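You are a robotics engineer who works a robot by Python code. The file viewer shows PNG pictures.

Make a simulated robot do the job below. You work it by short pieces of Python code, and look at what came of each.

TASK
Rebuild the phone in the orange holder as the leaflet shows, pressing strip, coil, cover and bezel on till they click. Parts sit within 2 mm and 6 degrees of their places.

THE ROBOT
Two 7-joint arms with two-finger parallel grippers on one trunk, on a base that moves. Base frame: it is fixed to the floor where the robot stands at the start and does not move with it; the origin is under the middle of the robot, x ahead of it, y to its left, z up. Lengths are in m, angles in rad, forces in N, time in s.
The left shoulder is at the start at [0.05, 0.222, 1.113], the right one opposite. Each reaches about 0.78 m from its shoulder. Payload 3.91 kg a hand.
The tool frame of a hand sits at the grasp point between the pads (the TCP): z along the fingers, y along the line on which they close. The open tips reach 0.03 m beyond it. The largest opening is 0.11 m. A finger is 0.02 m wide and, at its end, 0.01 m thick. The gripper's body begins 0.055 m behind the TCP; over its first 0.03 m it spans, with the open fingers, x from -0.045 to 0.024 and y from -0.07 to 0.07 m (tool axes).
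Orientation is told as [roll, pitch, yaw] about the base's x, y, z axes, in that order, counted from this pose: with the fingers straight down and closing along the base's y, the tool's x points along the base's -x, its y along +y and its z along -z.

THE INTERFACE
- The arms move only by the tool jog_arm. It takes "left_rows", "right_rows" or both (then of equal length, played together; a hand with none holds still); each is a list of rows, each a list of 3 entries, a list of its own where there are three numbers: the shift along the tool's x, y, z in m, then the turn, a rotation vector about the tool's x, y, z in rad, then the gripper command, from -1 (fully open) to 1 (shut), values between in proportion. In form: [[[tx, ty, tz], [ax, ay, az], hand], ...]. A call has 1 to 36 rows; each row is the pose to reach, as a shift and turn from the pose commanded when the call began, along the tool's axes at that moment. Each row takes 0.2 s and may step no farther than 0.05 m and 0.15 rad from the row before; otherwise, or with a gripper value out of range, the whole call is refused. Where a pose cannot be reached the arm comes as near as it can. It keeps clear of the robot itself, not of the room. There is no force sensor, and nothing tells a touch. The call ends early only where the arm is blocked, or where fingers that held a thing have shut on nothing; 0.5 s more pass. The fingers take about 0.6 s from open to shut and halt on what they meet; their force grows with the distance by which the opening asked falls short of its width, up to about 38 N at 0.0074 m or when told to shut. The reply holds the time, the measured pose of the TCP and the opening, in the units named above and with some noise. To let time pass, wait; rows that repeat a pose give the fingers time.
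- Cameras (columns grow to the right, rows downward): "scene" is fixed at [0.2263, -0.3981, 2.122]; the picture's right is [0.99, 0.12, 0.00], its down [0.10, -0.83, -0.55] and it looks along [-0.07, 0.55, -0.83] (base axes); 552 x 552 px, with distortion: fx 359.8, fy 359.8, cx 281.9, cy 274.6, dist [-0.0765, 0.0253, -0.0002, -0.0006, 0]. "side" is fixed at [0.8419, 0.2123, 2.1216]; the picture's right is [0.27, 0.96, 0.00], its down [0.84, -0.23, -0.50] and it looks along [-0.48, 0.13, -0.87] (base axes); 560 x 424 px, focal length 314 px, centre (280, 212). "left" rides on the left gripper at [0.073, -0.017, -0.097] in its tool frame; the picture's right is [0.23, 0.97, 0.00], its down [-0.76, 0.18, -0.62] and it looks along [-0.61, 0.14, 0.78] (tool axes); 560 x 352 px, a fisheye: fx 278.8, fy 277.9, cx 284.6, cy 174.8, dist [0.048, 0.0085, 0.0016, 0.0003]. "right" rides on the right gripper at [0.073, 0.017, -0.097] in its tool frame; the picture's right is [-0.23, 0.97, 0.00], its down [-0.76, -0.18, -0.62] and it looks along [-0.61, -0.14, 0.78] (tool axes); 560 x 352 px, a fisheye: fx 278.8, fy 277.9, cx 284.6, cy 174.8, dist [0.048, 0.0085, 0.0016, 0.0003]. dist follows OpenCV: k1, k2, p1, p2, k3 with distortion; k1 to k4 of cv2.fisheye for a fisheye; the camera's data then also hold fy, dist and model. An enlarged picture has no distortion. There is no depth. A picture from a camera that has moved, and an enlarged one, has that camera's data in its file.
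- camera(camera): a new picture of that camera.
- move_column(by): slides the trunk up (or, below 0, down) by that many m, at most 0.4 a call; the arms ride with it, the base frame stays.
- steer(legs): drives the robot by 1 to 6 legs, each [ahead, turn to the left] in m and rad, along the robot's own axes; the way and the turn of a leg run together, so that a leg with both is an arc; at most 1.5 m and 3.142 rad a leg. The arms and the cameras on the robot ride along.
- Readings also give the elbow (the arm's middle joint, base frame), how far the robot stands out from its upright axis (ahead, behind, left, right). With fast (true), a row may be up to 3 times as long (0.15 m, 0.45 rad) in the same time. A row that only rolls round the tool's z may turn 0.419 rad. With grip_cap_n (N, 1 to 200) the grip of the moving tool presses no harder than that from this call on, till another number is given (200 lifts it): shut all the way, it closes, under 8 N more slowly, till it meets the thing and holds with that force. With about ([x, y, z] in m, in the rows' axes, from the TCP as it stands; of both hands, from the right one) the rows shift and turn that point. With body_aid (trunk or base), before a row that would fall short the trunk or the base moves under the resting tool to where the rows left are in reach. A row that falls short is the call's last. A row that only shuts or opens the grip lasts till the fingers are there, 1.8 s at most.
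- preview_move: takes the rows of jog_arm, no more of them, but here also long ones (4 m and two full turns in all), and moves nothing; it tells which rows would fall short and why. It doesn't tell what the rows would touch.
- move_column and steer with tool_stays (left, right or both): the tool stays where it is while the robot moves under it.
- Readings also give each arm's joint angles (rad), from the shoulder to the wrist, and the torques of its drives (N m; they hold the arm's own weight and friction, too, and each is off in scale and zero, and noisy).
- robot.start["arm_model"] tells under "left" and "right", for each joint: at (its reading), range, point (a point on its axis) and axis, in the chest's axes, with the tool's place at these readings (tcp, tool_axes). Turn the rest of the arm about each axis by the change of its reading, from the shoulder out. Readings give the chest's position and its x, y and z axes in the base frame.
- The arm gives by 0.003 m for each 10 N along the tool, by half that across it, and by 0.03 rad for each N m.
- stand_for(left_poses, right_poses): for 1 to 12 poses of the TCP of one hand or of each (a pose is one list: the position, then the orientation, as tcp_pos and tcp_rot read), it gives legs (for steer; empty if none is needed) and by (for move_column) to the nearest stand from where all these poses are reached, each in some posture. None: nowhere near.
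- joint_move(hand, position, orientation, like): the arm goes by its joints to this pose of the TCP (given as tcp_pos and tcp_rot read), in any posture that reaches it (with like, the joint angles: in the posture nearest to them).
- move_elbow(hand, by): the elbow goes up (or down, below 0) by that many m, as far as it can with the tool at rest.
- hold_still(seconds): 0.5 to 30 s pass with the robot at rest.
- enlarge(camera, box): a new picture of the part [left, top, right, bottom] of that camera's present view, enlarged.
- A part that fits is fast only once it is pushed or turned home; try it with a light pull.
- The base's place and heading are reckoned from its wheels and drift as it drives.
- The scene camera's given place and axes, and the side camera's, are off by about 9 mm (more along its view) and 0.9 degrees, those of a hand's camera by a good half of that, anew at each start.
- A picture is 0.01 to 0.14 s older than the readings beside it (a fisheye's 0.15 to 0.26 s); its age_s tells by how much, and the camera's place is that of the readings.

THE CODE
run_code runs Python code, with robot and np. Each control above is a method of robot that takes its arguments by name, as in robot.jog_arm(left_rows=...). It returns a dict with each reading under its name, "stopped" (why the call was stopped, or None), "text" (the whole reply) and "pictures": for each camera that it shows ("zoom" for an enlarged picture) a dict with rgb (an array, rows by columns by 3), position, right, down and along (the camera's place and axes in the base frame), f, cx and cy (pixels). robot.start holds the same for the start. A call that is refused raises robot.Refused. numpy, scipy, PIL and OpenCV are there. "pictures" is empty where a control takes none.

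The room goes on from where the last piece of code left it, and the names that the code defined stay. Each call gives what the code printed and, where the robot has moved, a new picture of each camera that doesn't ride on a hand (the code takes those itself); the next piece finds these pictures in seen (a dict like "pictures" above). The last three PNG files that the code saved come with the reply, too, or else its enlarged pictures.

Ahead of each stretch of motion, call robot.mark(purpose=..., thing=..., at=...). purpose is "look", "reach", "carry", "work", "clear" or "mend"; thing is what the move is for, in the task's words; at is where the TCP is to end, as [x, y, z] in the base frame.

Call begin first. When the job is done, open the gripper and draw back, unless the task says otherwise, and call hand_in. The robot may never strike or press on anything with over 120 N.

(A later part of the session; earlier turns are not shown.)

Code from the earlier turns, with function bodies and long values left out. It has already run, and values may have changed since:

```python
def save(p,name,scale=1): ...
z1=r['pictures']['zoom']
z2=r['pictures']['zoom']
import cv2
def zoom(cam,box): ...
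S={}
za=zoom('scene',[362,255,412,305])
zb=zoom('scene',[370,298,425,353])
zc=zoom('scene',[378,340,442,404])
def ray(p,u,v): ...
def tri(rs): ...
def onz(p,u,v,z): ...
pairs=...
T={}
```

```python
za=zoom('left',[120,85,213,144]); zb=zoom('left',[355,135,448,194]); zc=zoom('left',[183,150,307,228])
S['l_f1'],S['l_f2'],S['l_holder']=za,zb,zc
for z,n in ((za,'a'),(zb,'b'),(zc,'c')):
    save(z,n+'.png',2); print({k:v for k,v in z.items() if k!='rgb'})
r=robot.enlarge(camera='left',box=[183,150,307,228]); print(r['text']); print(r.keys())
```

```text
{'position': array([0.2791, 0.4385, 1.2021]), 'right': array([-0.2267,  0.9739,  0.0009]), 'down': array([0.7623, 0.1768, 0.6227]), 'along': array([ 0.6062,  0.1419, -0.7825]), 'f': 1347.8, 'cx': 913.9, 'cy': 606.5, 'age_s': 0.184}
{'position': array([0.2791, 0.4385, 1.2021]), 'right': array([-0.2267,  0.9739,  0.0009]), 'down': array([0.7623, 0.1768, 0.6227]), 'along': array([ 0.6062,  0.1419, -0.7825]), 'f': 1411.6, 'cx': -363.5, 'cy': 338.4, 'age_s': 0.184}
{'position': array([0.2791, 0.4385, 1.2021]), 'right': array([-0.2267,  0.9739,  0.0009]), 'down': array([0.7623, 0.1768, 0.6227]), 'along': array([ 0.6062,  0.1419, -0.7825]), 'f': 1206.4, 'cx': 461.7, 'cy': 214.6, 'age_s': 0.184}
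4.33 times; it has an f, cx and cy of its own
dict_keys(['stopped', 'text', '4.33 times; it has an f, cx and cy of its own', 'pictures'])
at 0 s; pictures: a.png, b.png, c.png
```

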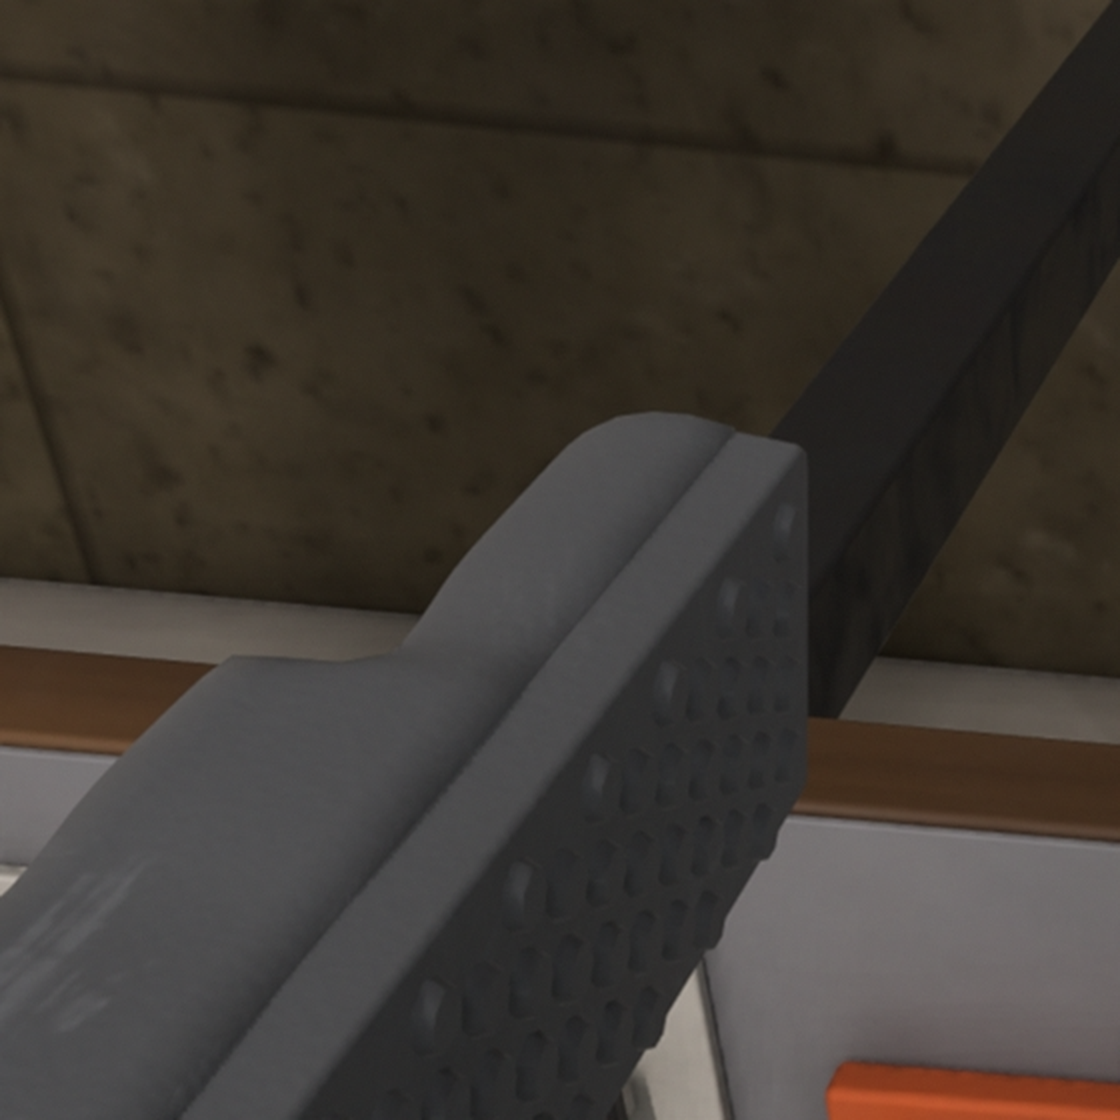

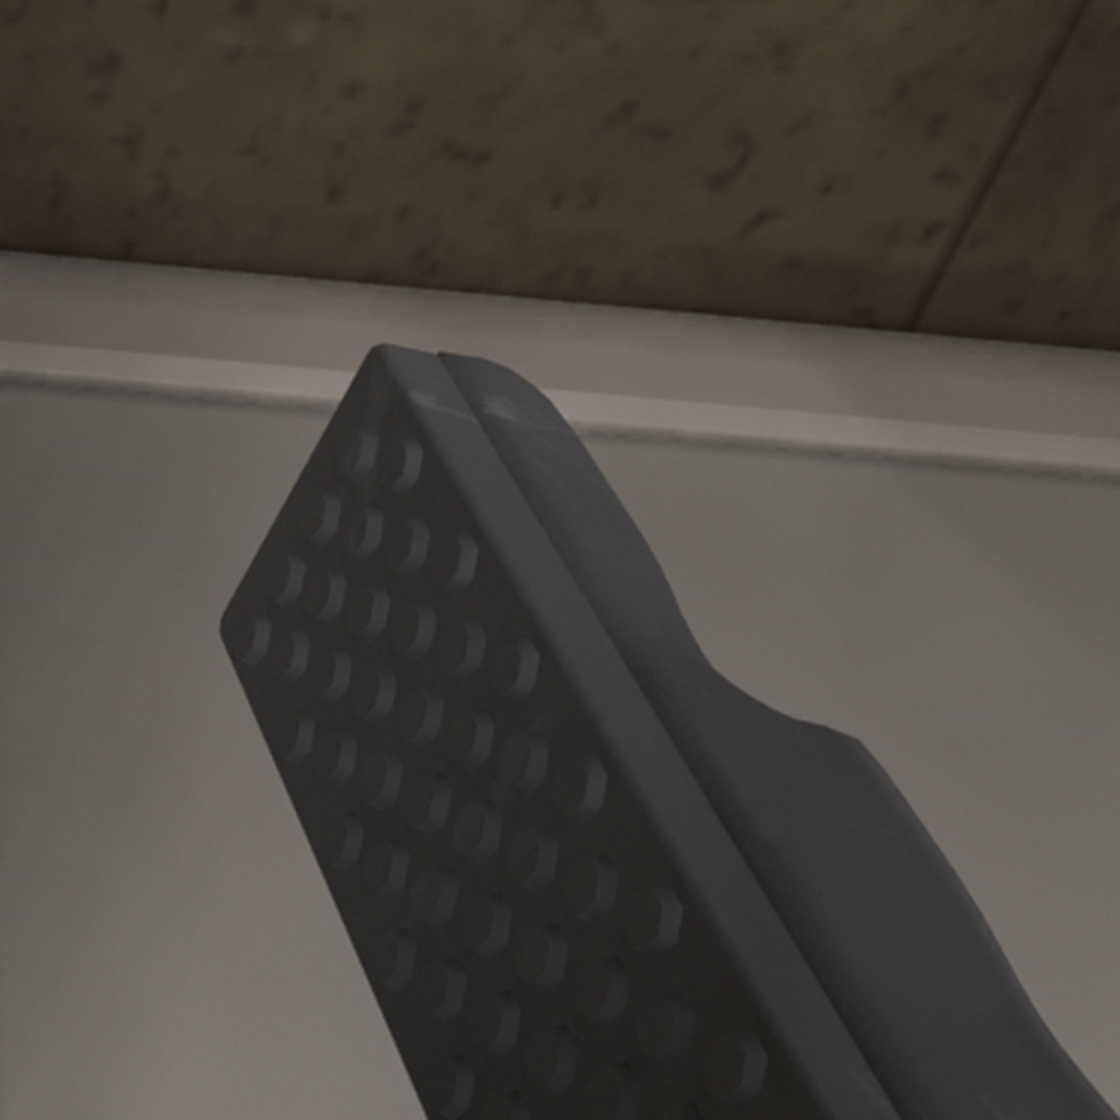

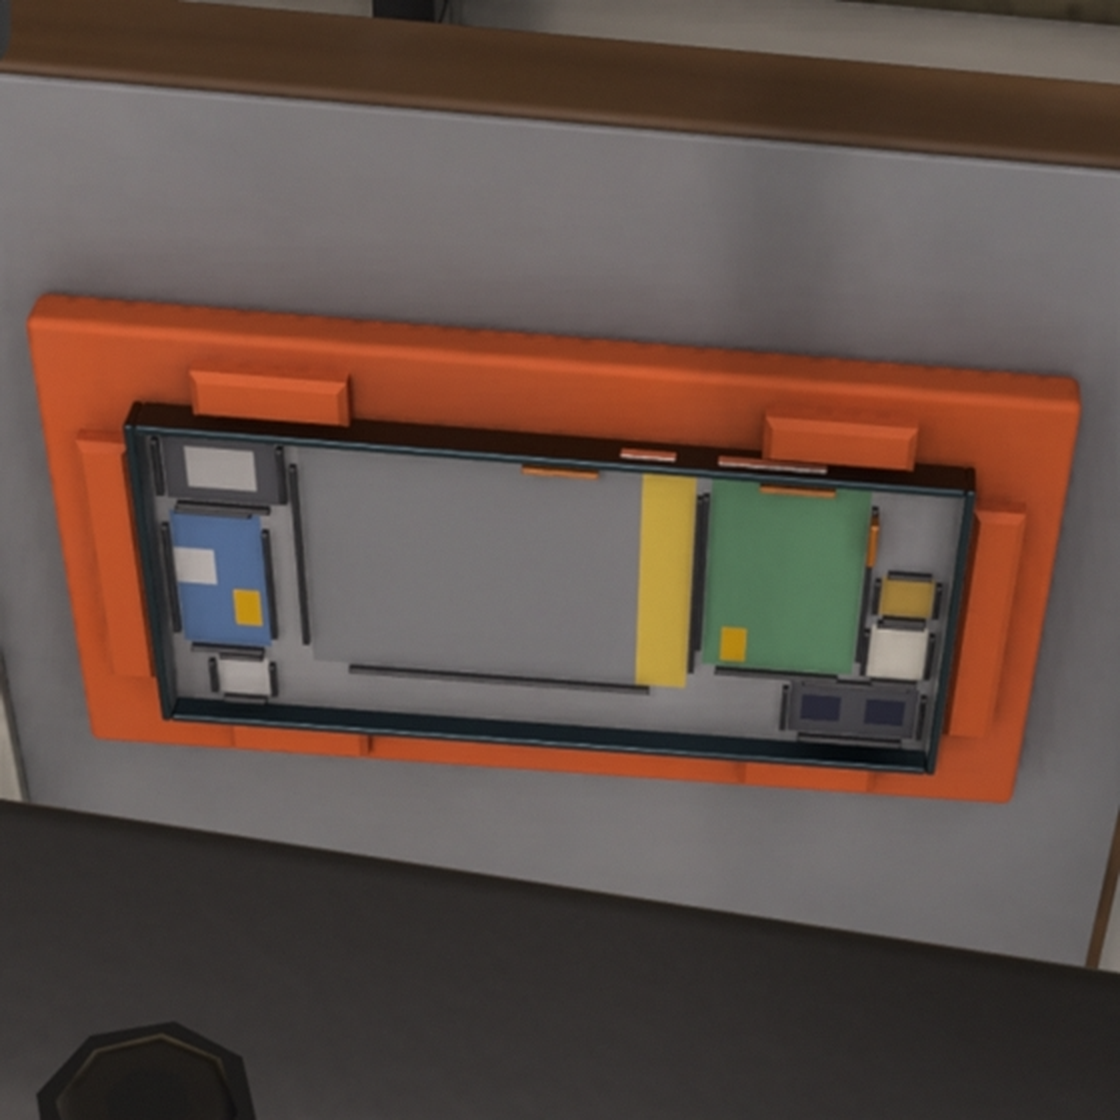

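```python
za=zoom('right',[425,80,560,170]); zb=zoom('right',[275,120,405,230])
S['r_parts'],S['r_cover']=za,zb
zc=zoom('left',[10,120,125,210]);S['l_cover']=zc
for z,n in ((za,'a'),(zb,'b'),(zc,'c')):
    save(z,n+'.png',2); print(z['f'])
```

```text
626.7
1128.2
743.9
at 0 s; pictures: a.png, b.png, c.png
```

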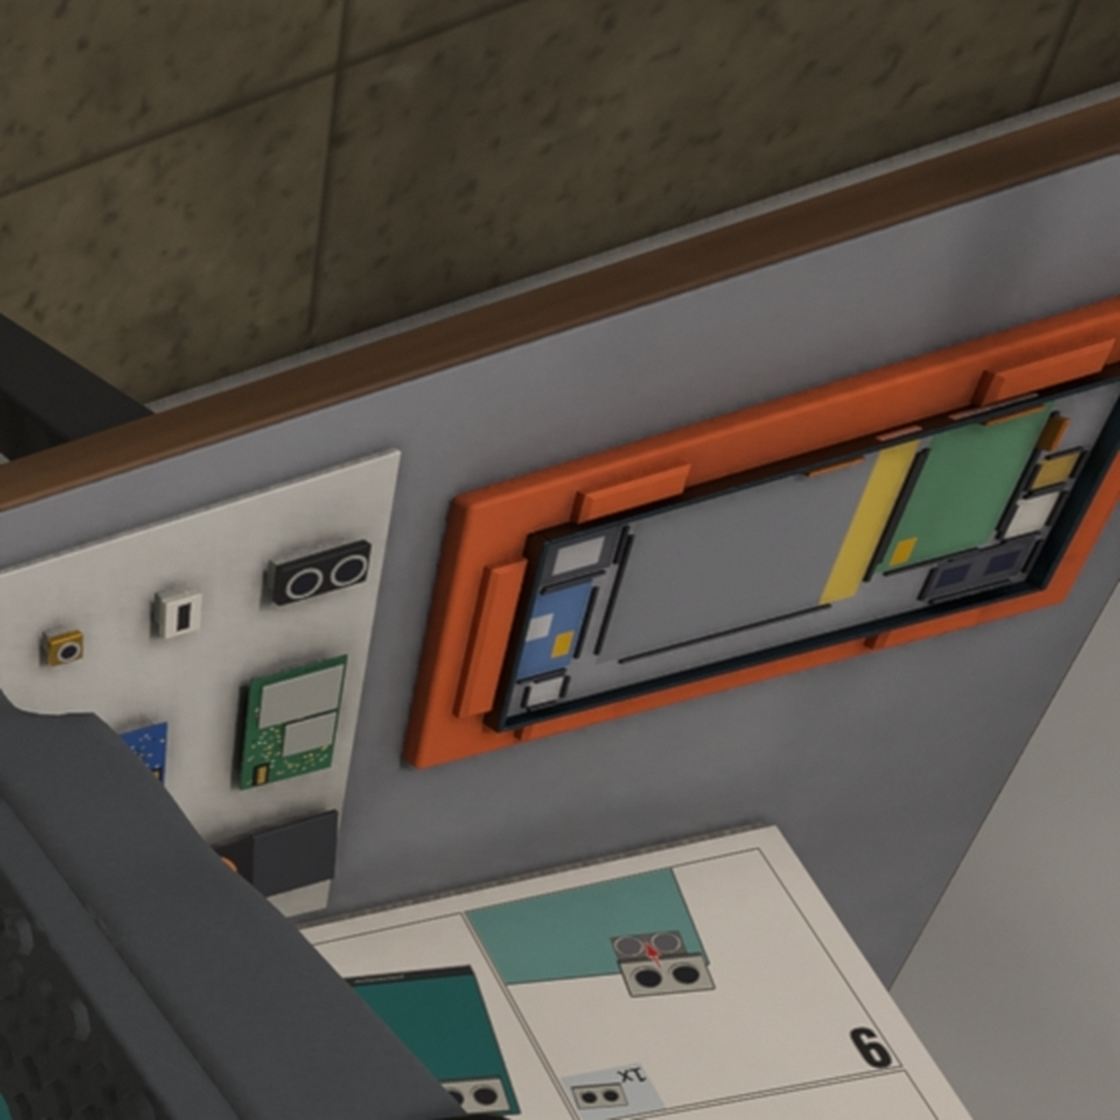

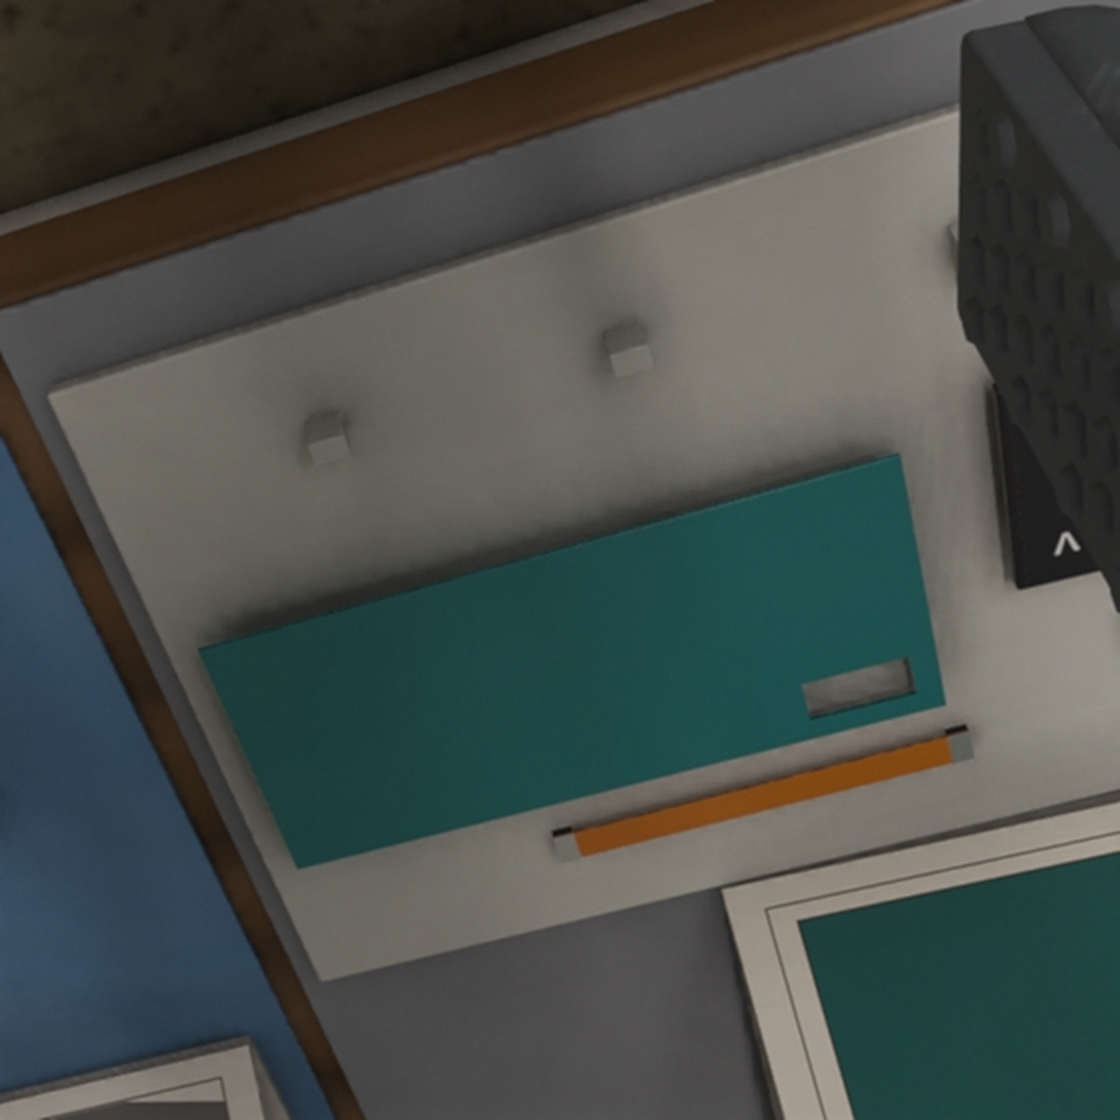

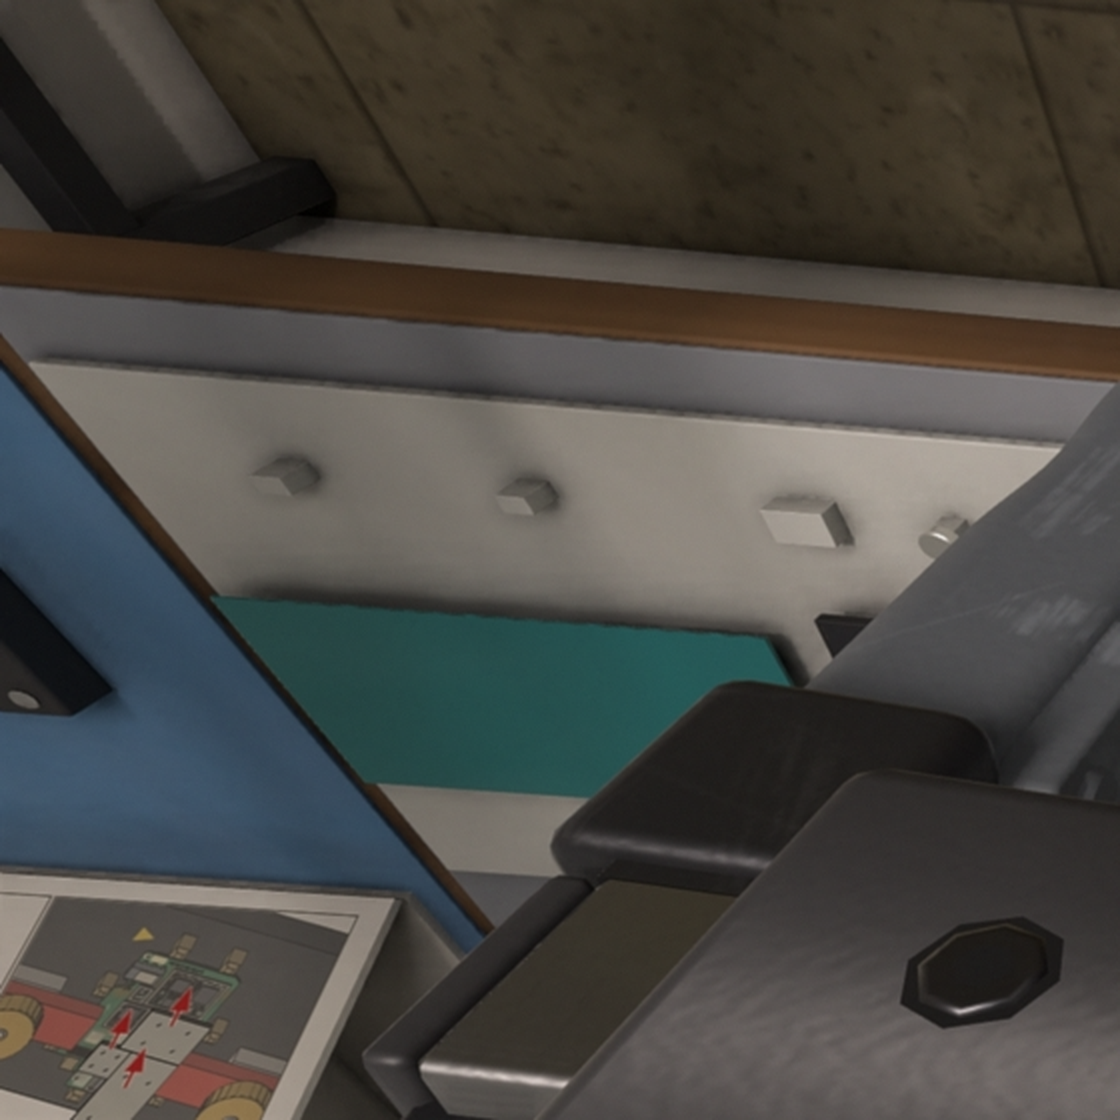

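```python
from scipy.spatial.transform import Rotation as Rot
from scipy.optimize import least_squares
R0=np.diag([-1.,1,-1])
def Rtool(rpy): return Rot.from_euler('xyz',rpy).as_matrix()@R0
def camR(p):
    M=np.array([p['right'],p['down'],p['along']],float).T
    U,_,Vt=np.linalg.svd(M);return U@Vt
obs=[]
def ob(pic,cam,name,u,v,s=2): obs.append((pic,cam,name,(u+.5)/s-.5,(v+.5)/s-.5))
for k,(n,a,b) in pairs.items():
    if k.startswith('hold'): continue
    ob('side_'+n,'side',k,*a);ob('scene_'+n,'scene',k,*b)
for k,a,b,c,d in [('ymain',(696,361),(579,365),(733,644),(904,551)),('ysub',(352,516),(668,787),(248,607),(562,644)),
   ('rc1',(790,390),(642,285),(820,708),(953,575)),('rc2',(837,371),(630,230),(884,712),(1001,563)),
   ('yb_ft',(686,425),(654,404),(686,687),(856,596)),('yb_fb',(650,440),(661,446),(636,684),(820,604)),('spk',(282,387),(486,801),(220,468),(579,554))]:
    ob('side_holder','side',k,*a);ob('scene_holder','scene',k,*b);ob('l_holder','left',k,*c);ob('r_parts','right',k,*d)
for k,c in [('ph_near_bot',(124,424)),('ph_far_bot',(163,718)),('ph_far_top',(934,773)),('ph_near_top',(974,491))]: ob('l_holder','left',k,*c)
for k,c in [('cov_nt',(900,456)),('cov_ft',(945,705)),('cov_fb',(298,868)),('cov_nb',(199,651)),('mat_nb',(48,394))]: ob('r_cover','right',k,*c)
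for k,c in [('cov_nt',(765,638)),('cov_fb',(365,783)),('cov_nb',(210,597)),('mat_nb',(28,362))]: ob('l_cover','left',k,*c)
ob('r_parts','right','fcam',69,651)
cams=['scene','side','left','right']
names=sorted({o[2] for o in obs})
P0={n:tri([ray(S[o[0]],o[3],o[4]) for o in obs if o[2]==n])[0] for n in names}
def res(x):
    r=[]
    for pic,cam,n,u,v in obs:
        i=cams.index(cam);c=x[6*i:6*i+6];p=S[pic]
        R=camR(p)@Rot.from_rotvec(c[3:]).as_matrix()
        q=R.T@(x[24+3*names.index(n):][:3]-p['position']-c[:3])
        r+=[(q[0]/q[2]*p['f']+p['cx']-u)/.6,(q[1]/q[2]*p['f']+p['cy']-v)/.6]
    for i,c in enumerate(cams):
        s=(0.007,0.011) if i<2 else (0.003,0.006)
        r+=list(x[6*i:6*i+3]/s[0])+list(x[6*i+3:6*i+6]/s[1])
    return np.array(r)
sol=least_squares(res,np.r_[np.zeros(24),np.concatenate([P0[n] for n in names])],x_scale=0.01)
print(sol.cost,len(obs));print(sol.x[:24].reshape(4,6))
PB={n:sol.x[24+3*i:27+3*i] for i,n in enumerate(names)}
for n in names: print(n,PB[n])
st=robot.start
Rt=Rtool(st['left_tcp_rot']);pt=np.array(st['left_tcp_pos'])
for pic,uv,y in [('l_f1',(806,447),-.055),('l_f1',(808,790),-.055),('l_f2',(374,343),.055),('l_f2',(217,627),.055)]:
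    o,d=ray(S[pic],uv[0]/2-.25,uv[1]/2-.25);o=Rt.T@(o-pt);d=Rt.T@d
    print(o,o+d*(y-o[1])/d[1])
```

```text
25.13947446722902 76
[[ 0.0105  0.0008 -0.0036 -0.0166  0.017   0.0037]
 [ 0.0003  0.0007  0.011  -0.0024  0.0028  0.0012]
 [ 0.0004 -0.002   0.0047  0.0034 -0.0013 -0.0022]
 [-0.0024  0.0018 -0.0061 -0.0017 -0.0012 -0.0014]]
bat_fb [0.6782 0.1464 0.8615]
bat_ft [0.6709 0.2185 0.8626]
bat_nb [0.6235 0.1402 0.8616]
bat_nt [0.6163 0.2128 0.8626]
coil [0.7039 0.2786 0.8613]
cov_fb [ 0.7326 -0.0225  0.8586]
cov_ft [0.7126 0.1311 0.859 ]
cov_nb [ 0.6577 -0.0323  0.8587]
cov_nt [0.6377 0.1216 0.8588]
fcam [0.5825 0.2169 0.863 ]
mat_ft [0.7366 0.3402 0.8511]
mat_nb [ 0.5876 -0.0501  0.8502]
ph_far_bot [0.6484 0.3666 0.8654]
ph_far_top [0.6282 0.5194 0.8658]
ph_near_bot [0.5738 0.3569 0.8656]
ph_near_top [0.5542 0.5097 0.8653]
rc1 [0.6198 0.4941 0.8611]
rc2 [0.6183 0.507  0.8608]
spk [0.5846 0.3732 0.8606]
vib [0.587  0.181  0.8623]
yb_fb [0.6216 0.4569 0.8611]
yb_ft [0.6206 0.4667 0.8608]
ymain [0.6066 0.474  0.8609]
ysub [0.6189 0.3803 0.8604]
[ 0.0727 -0.0188 -0.0975] [ 0.0109 -0.055   0.0273]
[ 0.0727 -0.0188 -0.0975] [-0.0084 -0.055   0.0274]
[ 0.0727 -0.0188 -0.0975] [0.0095 0.055  0.0288]
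[ 0.0727 -0.0188 -0.0975] [-0.0096  0.055   0.0288]
at 0 s; pictures: none, as the robot has not moved
```

```python
import time,pickle
TH=0.13
Rz=lambda a:Rot.from_rotvec([0,0,a]).as_matrix()
RT=Rz(TH)   # table frame -> base
corr0={c:sol.x[6*i:6*i+6].copy() for i,c in enumerate(cams)}
def pose_T(p,c):
    return RT.T@camR(p)@Rot.from_rotvec(c[3:]).as_matrix(), RT.T@(p['position']+c[:3])
def zavg(cam,box,n=3):
    zs=[zoom(cam,box) for _ in range(n)]
    z=dict(zs[0]);z['rgb']=np.mean([q['rgb'].astype(np.float32) for q in zs],0).round().astype(np.uint8)
    z['sd']=float(np.std(zs[0]['rgb'].astype(float)-zs[-1]['rgb']))
    return z
t0=time.time()
V={}
V['side0']=dict(tiles=[zavg('side',b) for b in ([270,275,363,345.4],[228,300,321,370.4],[185,325,278,395.4])])
V['scene0']=dict(tiles=[zavg('scene',b) for b in ([345,240,435,330],[355,285,445,375],[365,318,455,408])])
print(time.time()-t0,[ (t['f'],t['sd']) for v in V.values() for t in v['tiles']])
for k,c in (('side0','side'),('scene0','scene')):
    V[k]['R'],V[k]['t']=pose_T(V[k]['tiles'][0],corr0[c])
V['left0']=dict(tiles=[zavg('left',b) for b in ([180,145,270,235],[225,145,315,235])]+[S['l_cover']]); V['left0']['R'],V['left0']['t']=pose_T(S['l_holder'],corr0['left'])
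V['right0']=dict(tiles=[zavg('right',b) for b in ([425,90,490,155],[485,85,545,145],[430,125,495,190],[290,140,390,230])]+[S['r_parts'],S['r_cover']]); V['right0']['R'],V['right0']['t']=pose_T(S['r_parts'],corr0['right'])
def sample(v,P):
    """colours of table-frame points P[...,3] in view v (best tile)"""
    q=(P-v['t'])@v['R']; x=q[...,0]/q[...,2]; y=q[...,1]/q[...,2]
    out=np.zeros(P.shape[:-1]+(3,),np.float32);best=np.zeros(P.shape[:-1])
    for t in v['tiles']:
        h,w=t['rgb'].shape[:2]
        U=x*t['f']+t['cx'];W=y*t['f']+t['cy']
        m=np.minimum(np.minimum(U,w-1-U),np.minimum(W,h-1-W))
        sc=np.where((m>1)&(q[...,2]>0),t['f']+m,0)
        k=sc>best
        if k.any():
            im=cv2.remap(t['rgb'],U.astype(np.float32),W.astype(np.float32),cv2.INTER_CUBIC)
            out[k]=im[k];best[k]=sc[k]
    return out
def ortho(v,u0,u1,v0,v1,z,s=7,grid=10):
    """mm; picture as the robot sees the bench: right=-v, up=+u"""
    us=u1-(np.arange(int((u1-u0)*s))+.5)/s; vs=v1-(np.arange(int((v1-v0)*s))+.5)/s
    VV,UU=np.meshgrid(vs,us)
    im=sample(v,np.stack([UU,VV,np.full_like(UU,z)],-1)/1000).clip(0,255).astype(np.uint8)
    im=np.ascontiguousarray(im)
    if grid:
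        for u in range(int(np.ceil(u0/grid))*grid,int(u1)+1,grid):
            y=int((u1-u)*s);cv2.line(im,(0,y),(8,y),(255,255,0),1);cv2.putText(im,str(u),(10,y+4),0,.4,(255,255,0),1)
            for w in range(int(np.ceil(v0/grid))*grid,int(v1)+1,grid): cv2.circle(im,(int((v1-w)*s),y),1,(255,0,255),-1)
        for w in range(int(np.ceil(v0/grid))*grid,int(v1)+1,grid):
            x=int((v1-w)*s);cv2.line(im,(x,0),(x,8),(255,255,0),1);cv2.putText(im,str(w),(x-12,20),0,.4,(255,255,0),1)
    return im
save(np.vstack([ortho(V[k],605,700,270,445,860.8,6) for k in ('side0','scene0')]),'a.png')
save(ortho(V['side0'],580,770,40,250,862,5),'b.png')
save(ortho(V['side0'],580,790,-130,60,858.7,5),'c.png')
print(robot.camera(camera='left')['text'])
```

```text
7.72218656539917 [(1892.2, 1.0824473242125754), (1892.2, 1.0827051575840783), (1892.2, 1.0824350263066447), (2151.5, 1.0842596703288212), (2127.4, 1.0806537882364418), (2103.9, 1.0837377705531834)]
taken
at 0 s; pictures: a.png, b.png, c.png
```

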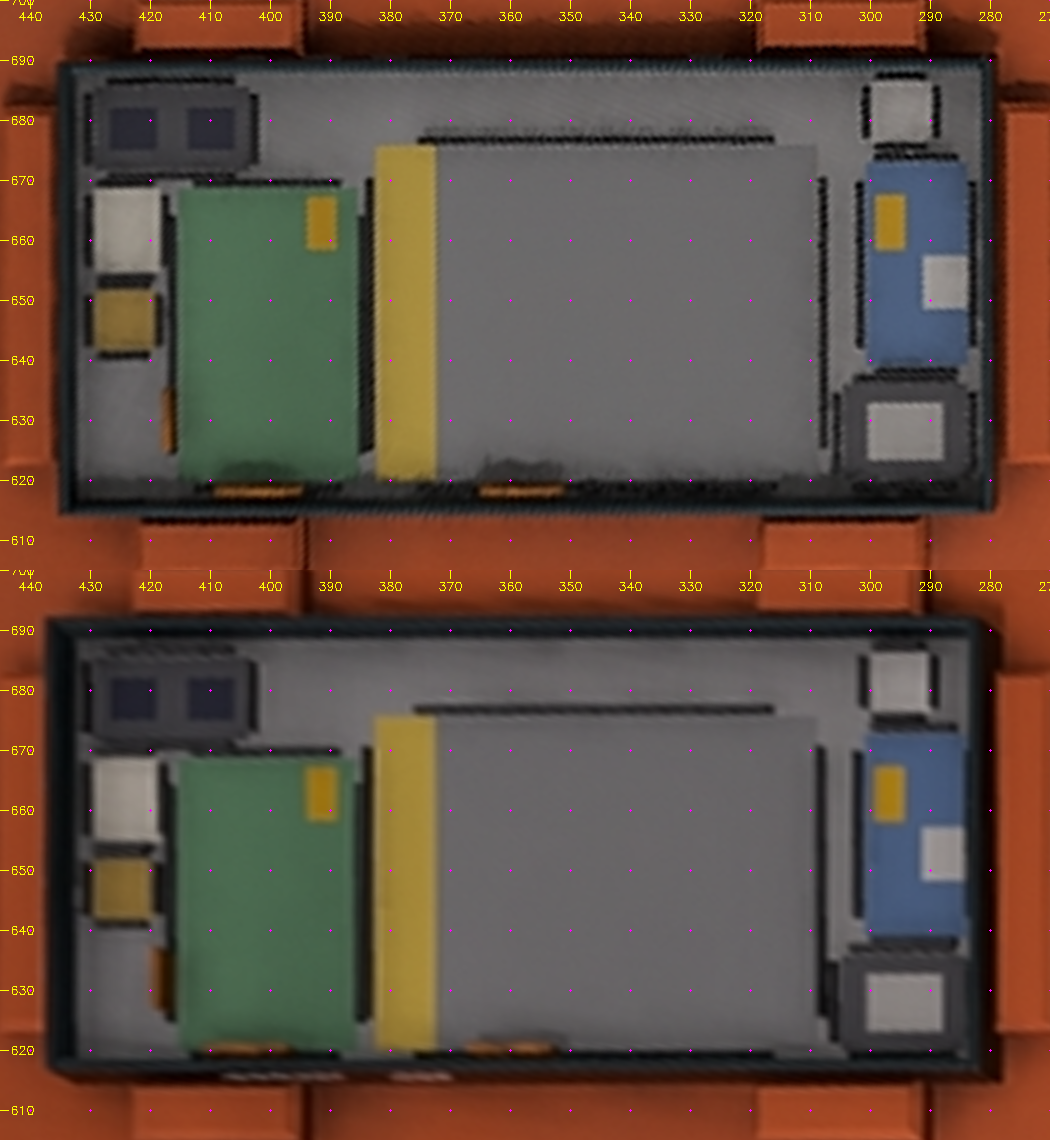

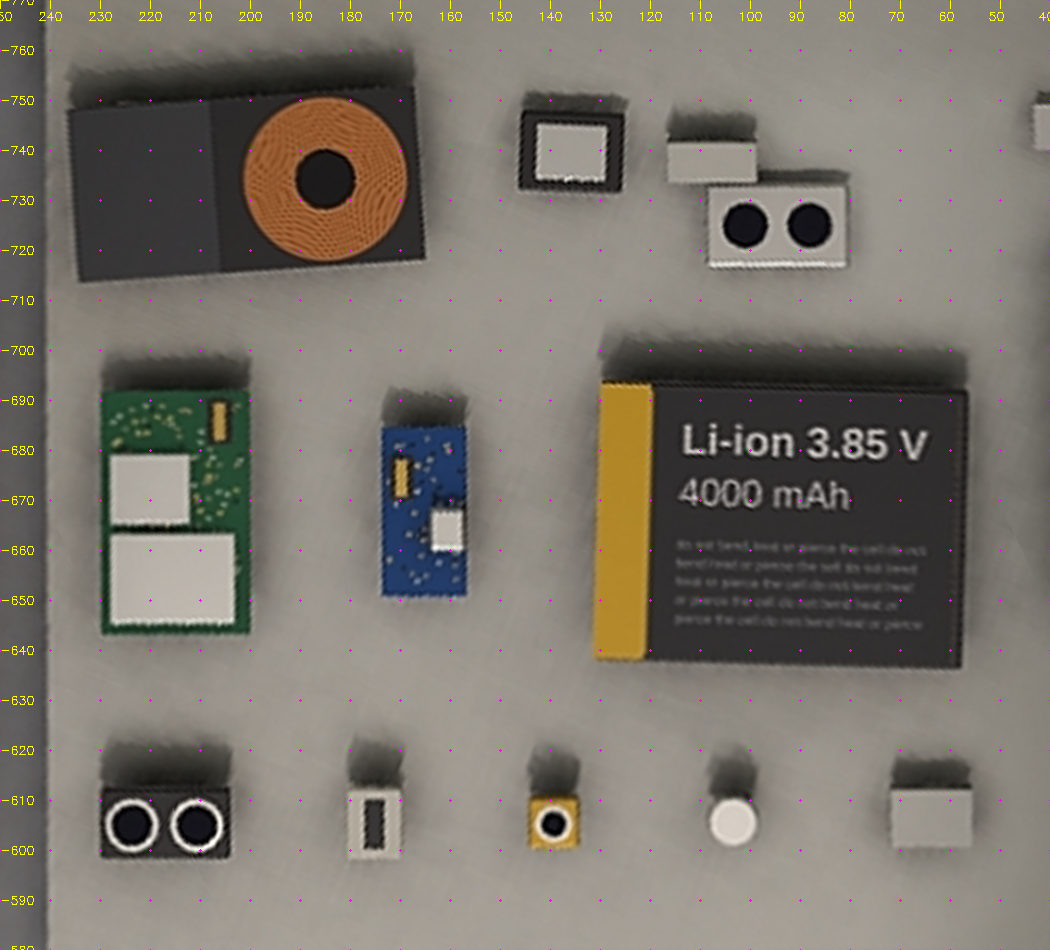

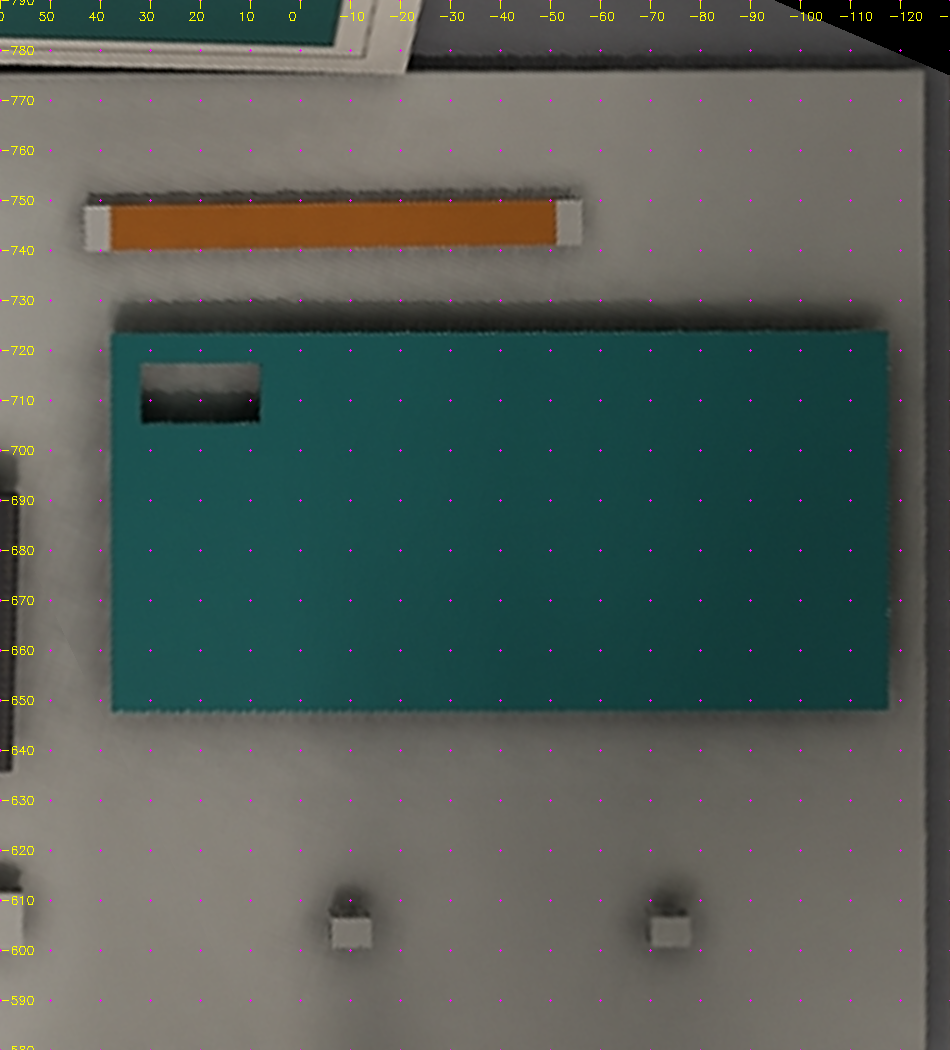

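```python
AM=robot.start['arm_model']
def fk(hand,q,full=False):
    m=AM[hand];R=np.eye(3);t=np.zeros(3);pts=[];axs=[]
    for i in range(7):
        a=np.array(m['axis'][i]);a=a/np.linalg.norm(a);p=np.array(m['point'][i])
        pts.append(R@p+t);axs.append(R@a)
        Ri=Rot.from_rotvec(a*(q[i]-m['at'][i])).as_matrix()
        t=R@(p-Ri@p)+t;R=R@Ri
    A=np.array(m['tool_axes']).T;U,_,Vt=np.linalg.svd(A)
    out=(R@np.array(m['tcp'])+t,R@U@Vt)
    return out+(np.array(pts),np.array(axs)) if full else out
def Tp(u,v,z,yaw): return list(RT@np.array([u,v,z])/1000)+[0,0,TH+yaw]
h=np.pi/2
for s in (1,-1):
    poses=[Tp(745,-7,881,s*h),Tp(745,-7,940,s*h),Tp(686,-40,885,s*h),Tp(734,200,888,s*h),Tp(740,135,881,0),Tp(680,420,895,0),Tp(647,424,895,s*h),Tp(605,140,890,s*h),Tp(605,217,890,0)]
    print(robot.stand_for(left_poses=poses)['text'])
# leaflet and body geometry
print('leaflet top corners',[RT.T@tri([(V['side0']['t'],V['side0']['R']@camR(z2).T@ray(z2,*a)[1]),(V['scene0']['t'],V['scene0']['R']@camR(z1).T@ray(z1,*b)[1])])[0]@RT.T for a,b in [((545,245),(322,23)),((402,95),(82,165))]])
save(zoom('scene',[160,290,330,460]),'a.png',1.6);save(zoom('side',[110,160,290,300]),'b.png',1.6)
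```

```text
legs: [[0.0, -0.244], [0.3092, 0.0], [0.0, 0.244]]
by: 0.0
legs: [[0.0, -0.244], [0.3092, 0.0], [0.0, 0.244]]
by: 0.0
leaflet top corners [array([0.9404, 0.3902, 1.1097]), array([0.7881, 0.3977, 0.8517])]
at 0 s; pictures: scene, side, a.png, b.png
```

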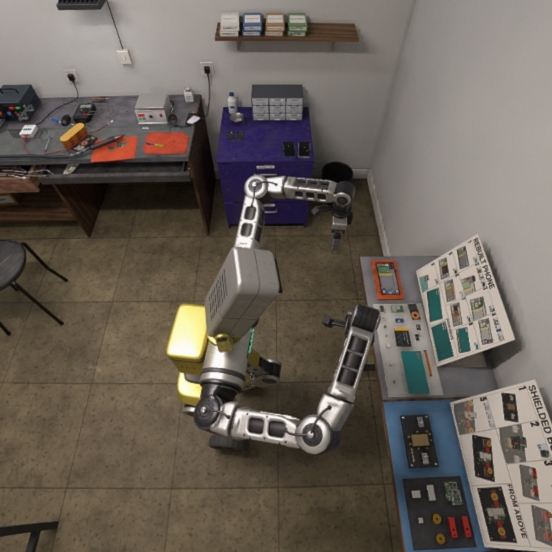

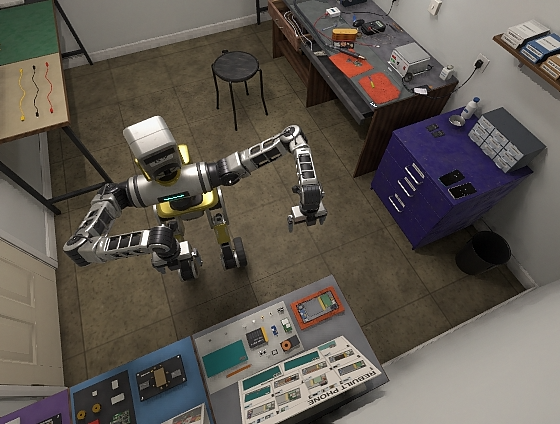

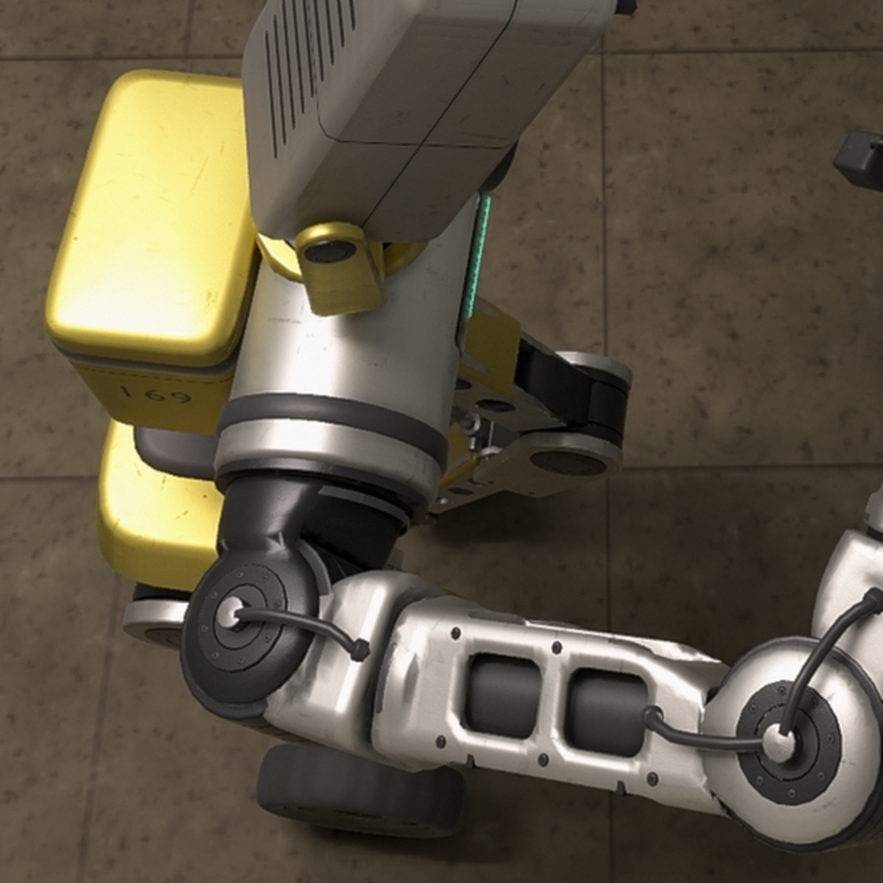

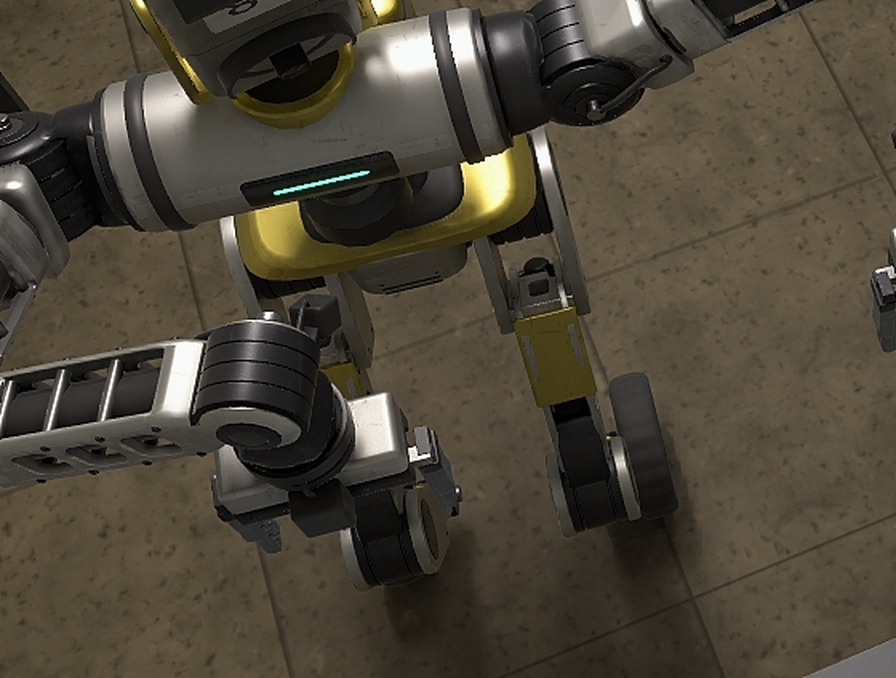

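```python
def rel_rows(p0,Rm0,targets):
    return [[list(map(float,Rm0.T@(np.array(p)-p0))),list(map(float,Rot.from_matrix(Rm0.T@Rm).as_rotvec())),float(g)] for p,Rm,g in targets]
p0=np.array(st['left_tcp_pos']);Rm0=Rtool(st['left_tcp_rot'])
for bu,bv in ((250,-16),(275,-50)):
  for s in (1,-1):
    seq=[(605,140,960,s*h),(605,140,890,s*h),(647,424,895,s*h),(680,420,895,0),(740,135,881,0),(725,95,881,0),(745,-7,930,s*h),(745,-7,881,s*h),(686,-40,885,s*h),(734,200,888,s*h),(652,357,895,s*h)]
    tg=[(np.array([u-bu,v-bv,z])/1000,Rtool([0,0,y]),0) for u,v,z,y in seq]
    print(bu,bv,s,robot.preview_move(left_rows=rel_rows(p0,Rm0,tg))['text'])
print('knee',onz(seen['scene'],281,370,0.4),onz(seen['side'],190,278,0.4),onz(seen['side'],190,278,0.3),onz(seen['scene'],281,370,0.3))
```

```text
250 -16 1 left hand would fall short: row 5, 6, 7, 8, 9, 10 (row 5: joint 1, 2 at its end (1 is at the shoulder); short by 0.047 m and 0.0 rad; another posture of the arm reaches the last pose; with body_aid the robot looks for a place from which the rows are in reach)
250 -16 -1 left hand would fall short: row 5, 6, 7, 8, 9, 10 (row 5: joint 1, 2 at its end (1 is at the shoulder); short by 0.047 m and 0.0 rad; another posture of the arm reaches the last pose; with body_aid the robot looks for a place from which the rows are in reach)
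275 -50 1 left hand would fall short: row 6, 7, 8, 9, 10 (row 6: joint 1, 2 at its end (1 is at the shoulder); short by 0.038 m and 0.0 rad; another posture of the arm reaches the last pose; with body_aid the robot looks for a place from which the rows are in reach)
275 -50 -1 left hand would fall short: row 6, 7, 8, 9, 10 (row 6: joint 1, 2 at its end (1 is at the shoulder); short by 0.038 m and 0.0 rad; another posture of the arm reaches the last pose; with body_aid the robot looks for a place from which the rows are in reach)
knee [0.1497 0.1801 0.4   ] [ 0.1659 -0.1259  0.4   ] [ 0.1266 -0.1455  0.3   ] [0.1452 0.2137 0.3   ]
at 0 s; pictures: scene, side
```

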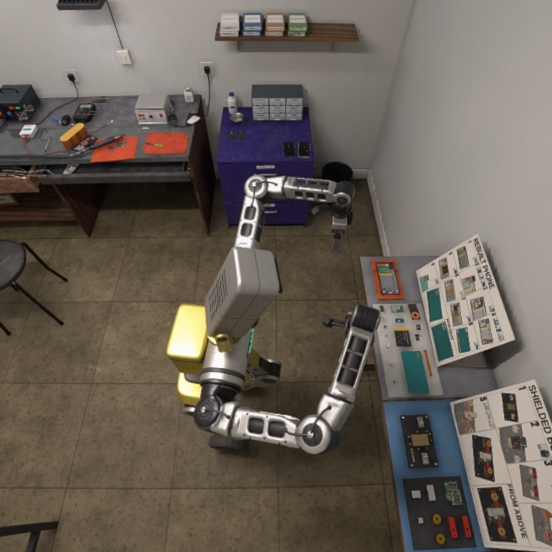

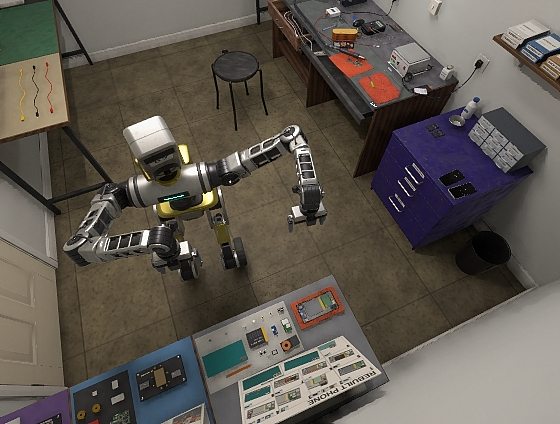

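```python
# leaflet close-ups from the right hand camera before it passes over them
LF=[zavg('right',b,2) for b in ([470,160,560,250],[480,215,560,295],[355,190,450,270])]
robot.mark(purpose='reach',thing='phone parts on the bench',at=[0.549,0.516,1.105])
r=robot.steer(legs=[[0.26,0.13]]);last=r
print(r['text'])
for c in ('left','right'):
    p=robot.camera(camera=c)['pictures'][c]; save(p,c+'.png',2)
```

```text
t: 2.2
left_tcp_pos: [0.5512, 0.5148, 1.1044]
left_tcp_rot: [0.0, 0.0, 0.134]
left_grip_width: 0.11
left_joint angles: [-0.002, 2.011, 0.215, 1.667, 2.035, -1.721, 0.182]
left_joint torques: [4.6, 9.93, 6.26, -2.49, 0.2, -0.03, 0.11]
left_elbow: [0.2669, 0.511, 1.2448]
right_tcp_pos: [0.6641, 0.0672, 1.1486]
right_tcp_rot: [-0.001, -0.002, 0.137]
right_grip_width: 0.1101
right_joint angles: [1.998, 0.19, -1.374, 1.4, -1.182, 1.897, -1.826]
right_joint torques: [11.04, 0.69, 4.87, -2.23, 0.24, 0.03, 0.11]
right_elbow: [0.6129, -0.199, 1.2401]
trunk travel left (down, up): [-0.355, 0.128]
robot x, y, heading: [0.2635, 0.0166, 0.134]
stands out: [0.449, 0.293, 0.554, 0.323]
chest position: [0.2634, 0.0161, 1.1128]
chest axes: [[0.991, 0.134, -0.0002], [-0.134, 0.991, -0.0001], [0.0002, 0.0001, 1.0]]
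at 2 s; pictures: scene, side, left.png, right.png
```

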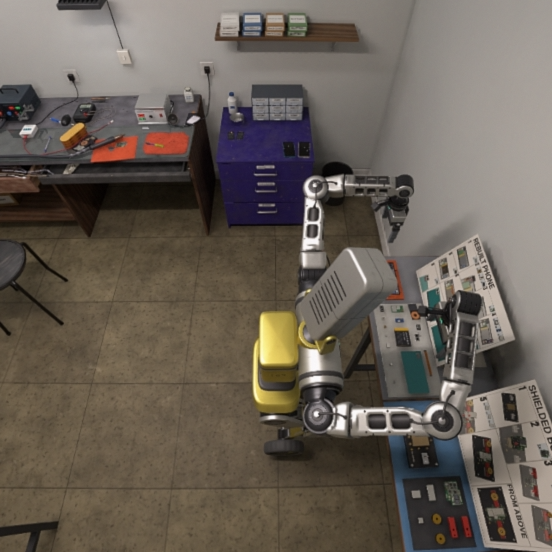

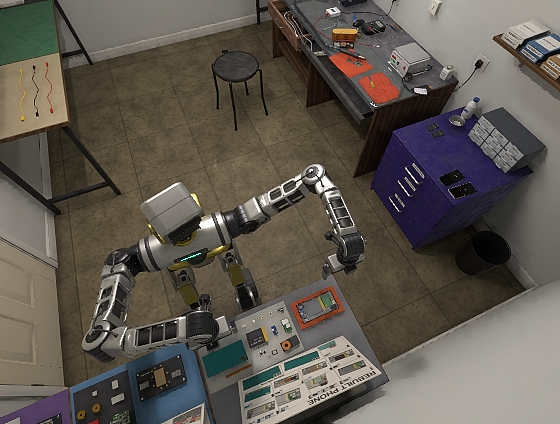

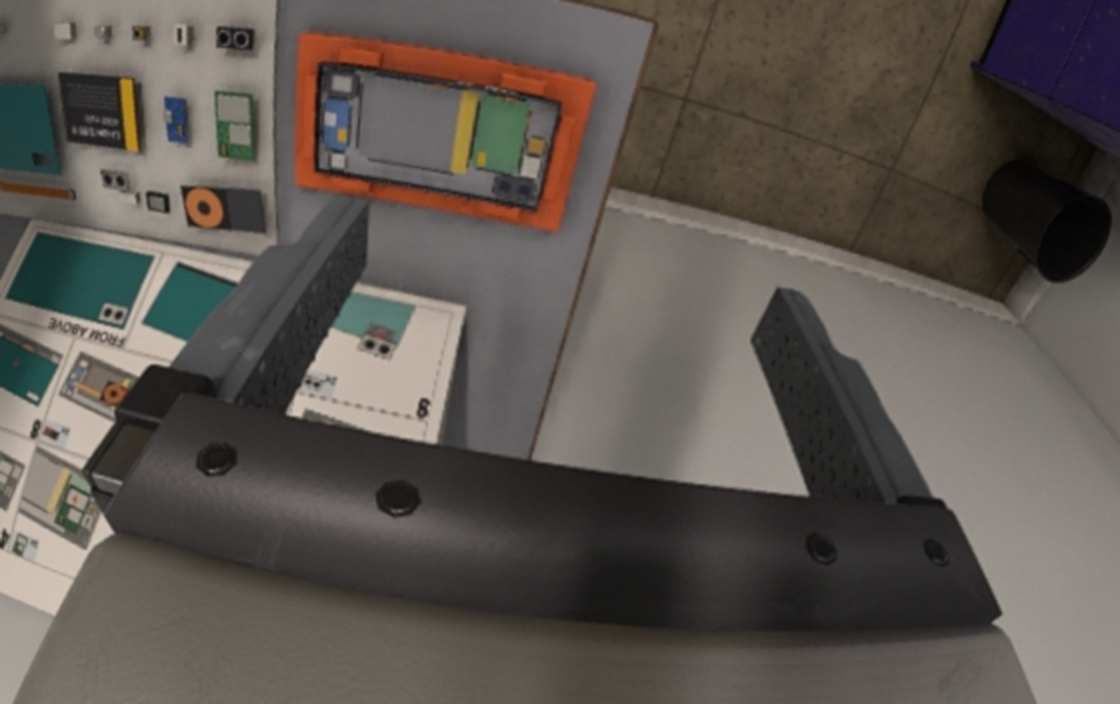

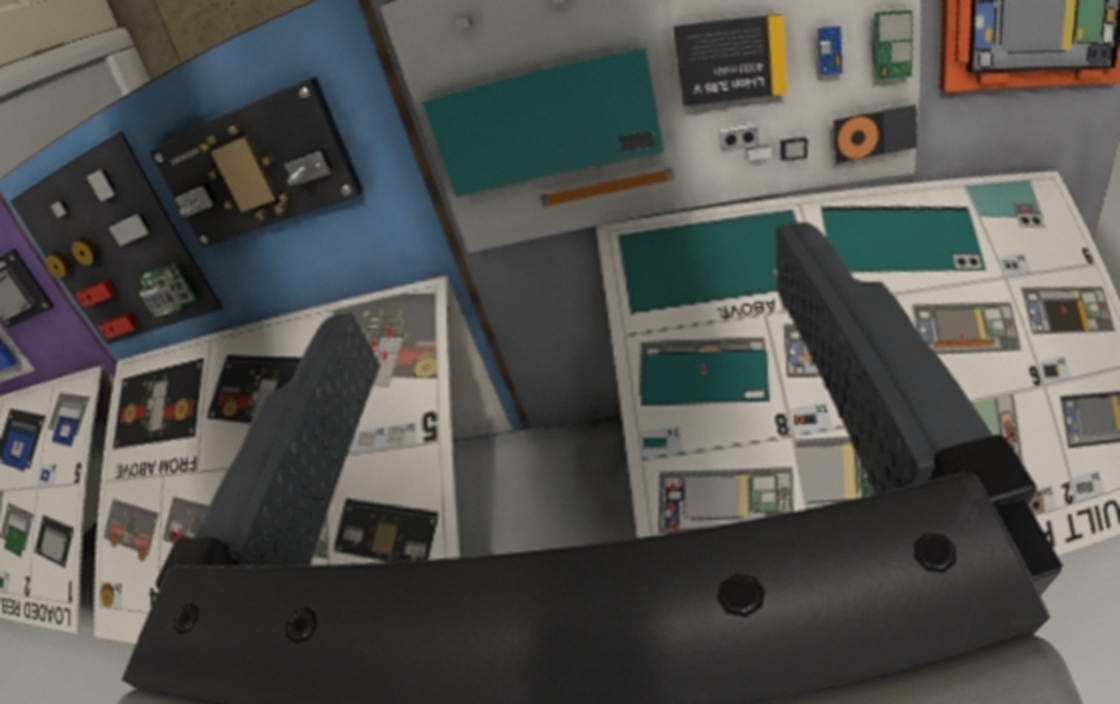

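```python
def proj_fish(R,t,P):
    q=(np.atleast_2d(P)-t)@R; r=np.hypot(q[:,0],q[:,1])+1e-12; th=np.arctan2(r,q[:,2])
    td=th*(1+.048*th**2+.0085*th**4+.0016*th**6+.0003*th**8)
    return np.c_[284.6+278.8*td*q[:,0]/r,174.8+277.9*td*q[:,1]/r]
def newview(name,cam,boxes=(),n=1):
    p=robot.camera(camera=cam)['pictures'][cam]
    v=dict(cam=cam,full=p,tiles=[zavg(cam,b,n) for b in boxes],read={k:x for k,x in last.items() if k!='pictures'})
    v['R'],v['t']=pose_T(p,corr0[cam]);V[name]=v;return v
def gridboxes(x0,y0,x1,y1,sz=88):
    x0=max(0,x0);y0=max(0,y0);x1=min(560,x1);y1=min(352,y1)
    if x1<=x0 or y1<=y0: return []
    def ax(a,b,M):
        if b-a<=sz:
            c=np.clip((a+b)/2,sz/2,M-sz/2);return [c-sz/2]
        return np.linspace(a,b-sz,int(np.ceil((b-a-sz)/(sz*.85)))+1)
    return [[x,y,x+sz,y+sz] for y in ax(y0,y1,352) for x in ax(x0,x1,560)]
t0=time.time()
newview('left1','left',gridboxes(0,0,140,130,56)+gridboxes(140,10,300,120,75)+[[20,160,90,230]])
newview('right1','right',gridboxes(195,0,400,125,75)+gridboxes(395,0,560,90,50)+[[312,150,392,230],[450,135,515,200],[320,215,400,275],[305,90,395,165]])
print(time.time()-t0)
for t,n in ((V['left1']['tiles'][-1],'a'),(V['right1']['tiles'][-4],'b'),(V['right1']['tiles'][-3],'c')):
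    save(np.ascontiguousarray(t['rgb'][::-1,::-1]),n+'.png',2)
```

```text
38.086801290512085
at 2 s; pictures: a.png, b.png, c.png
```

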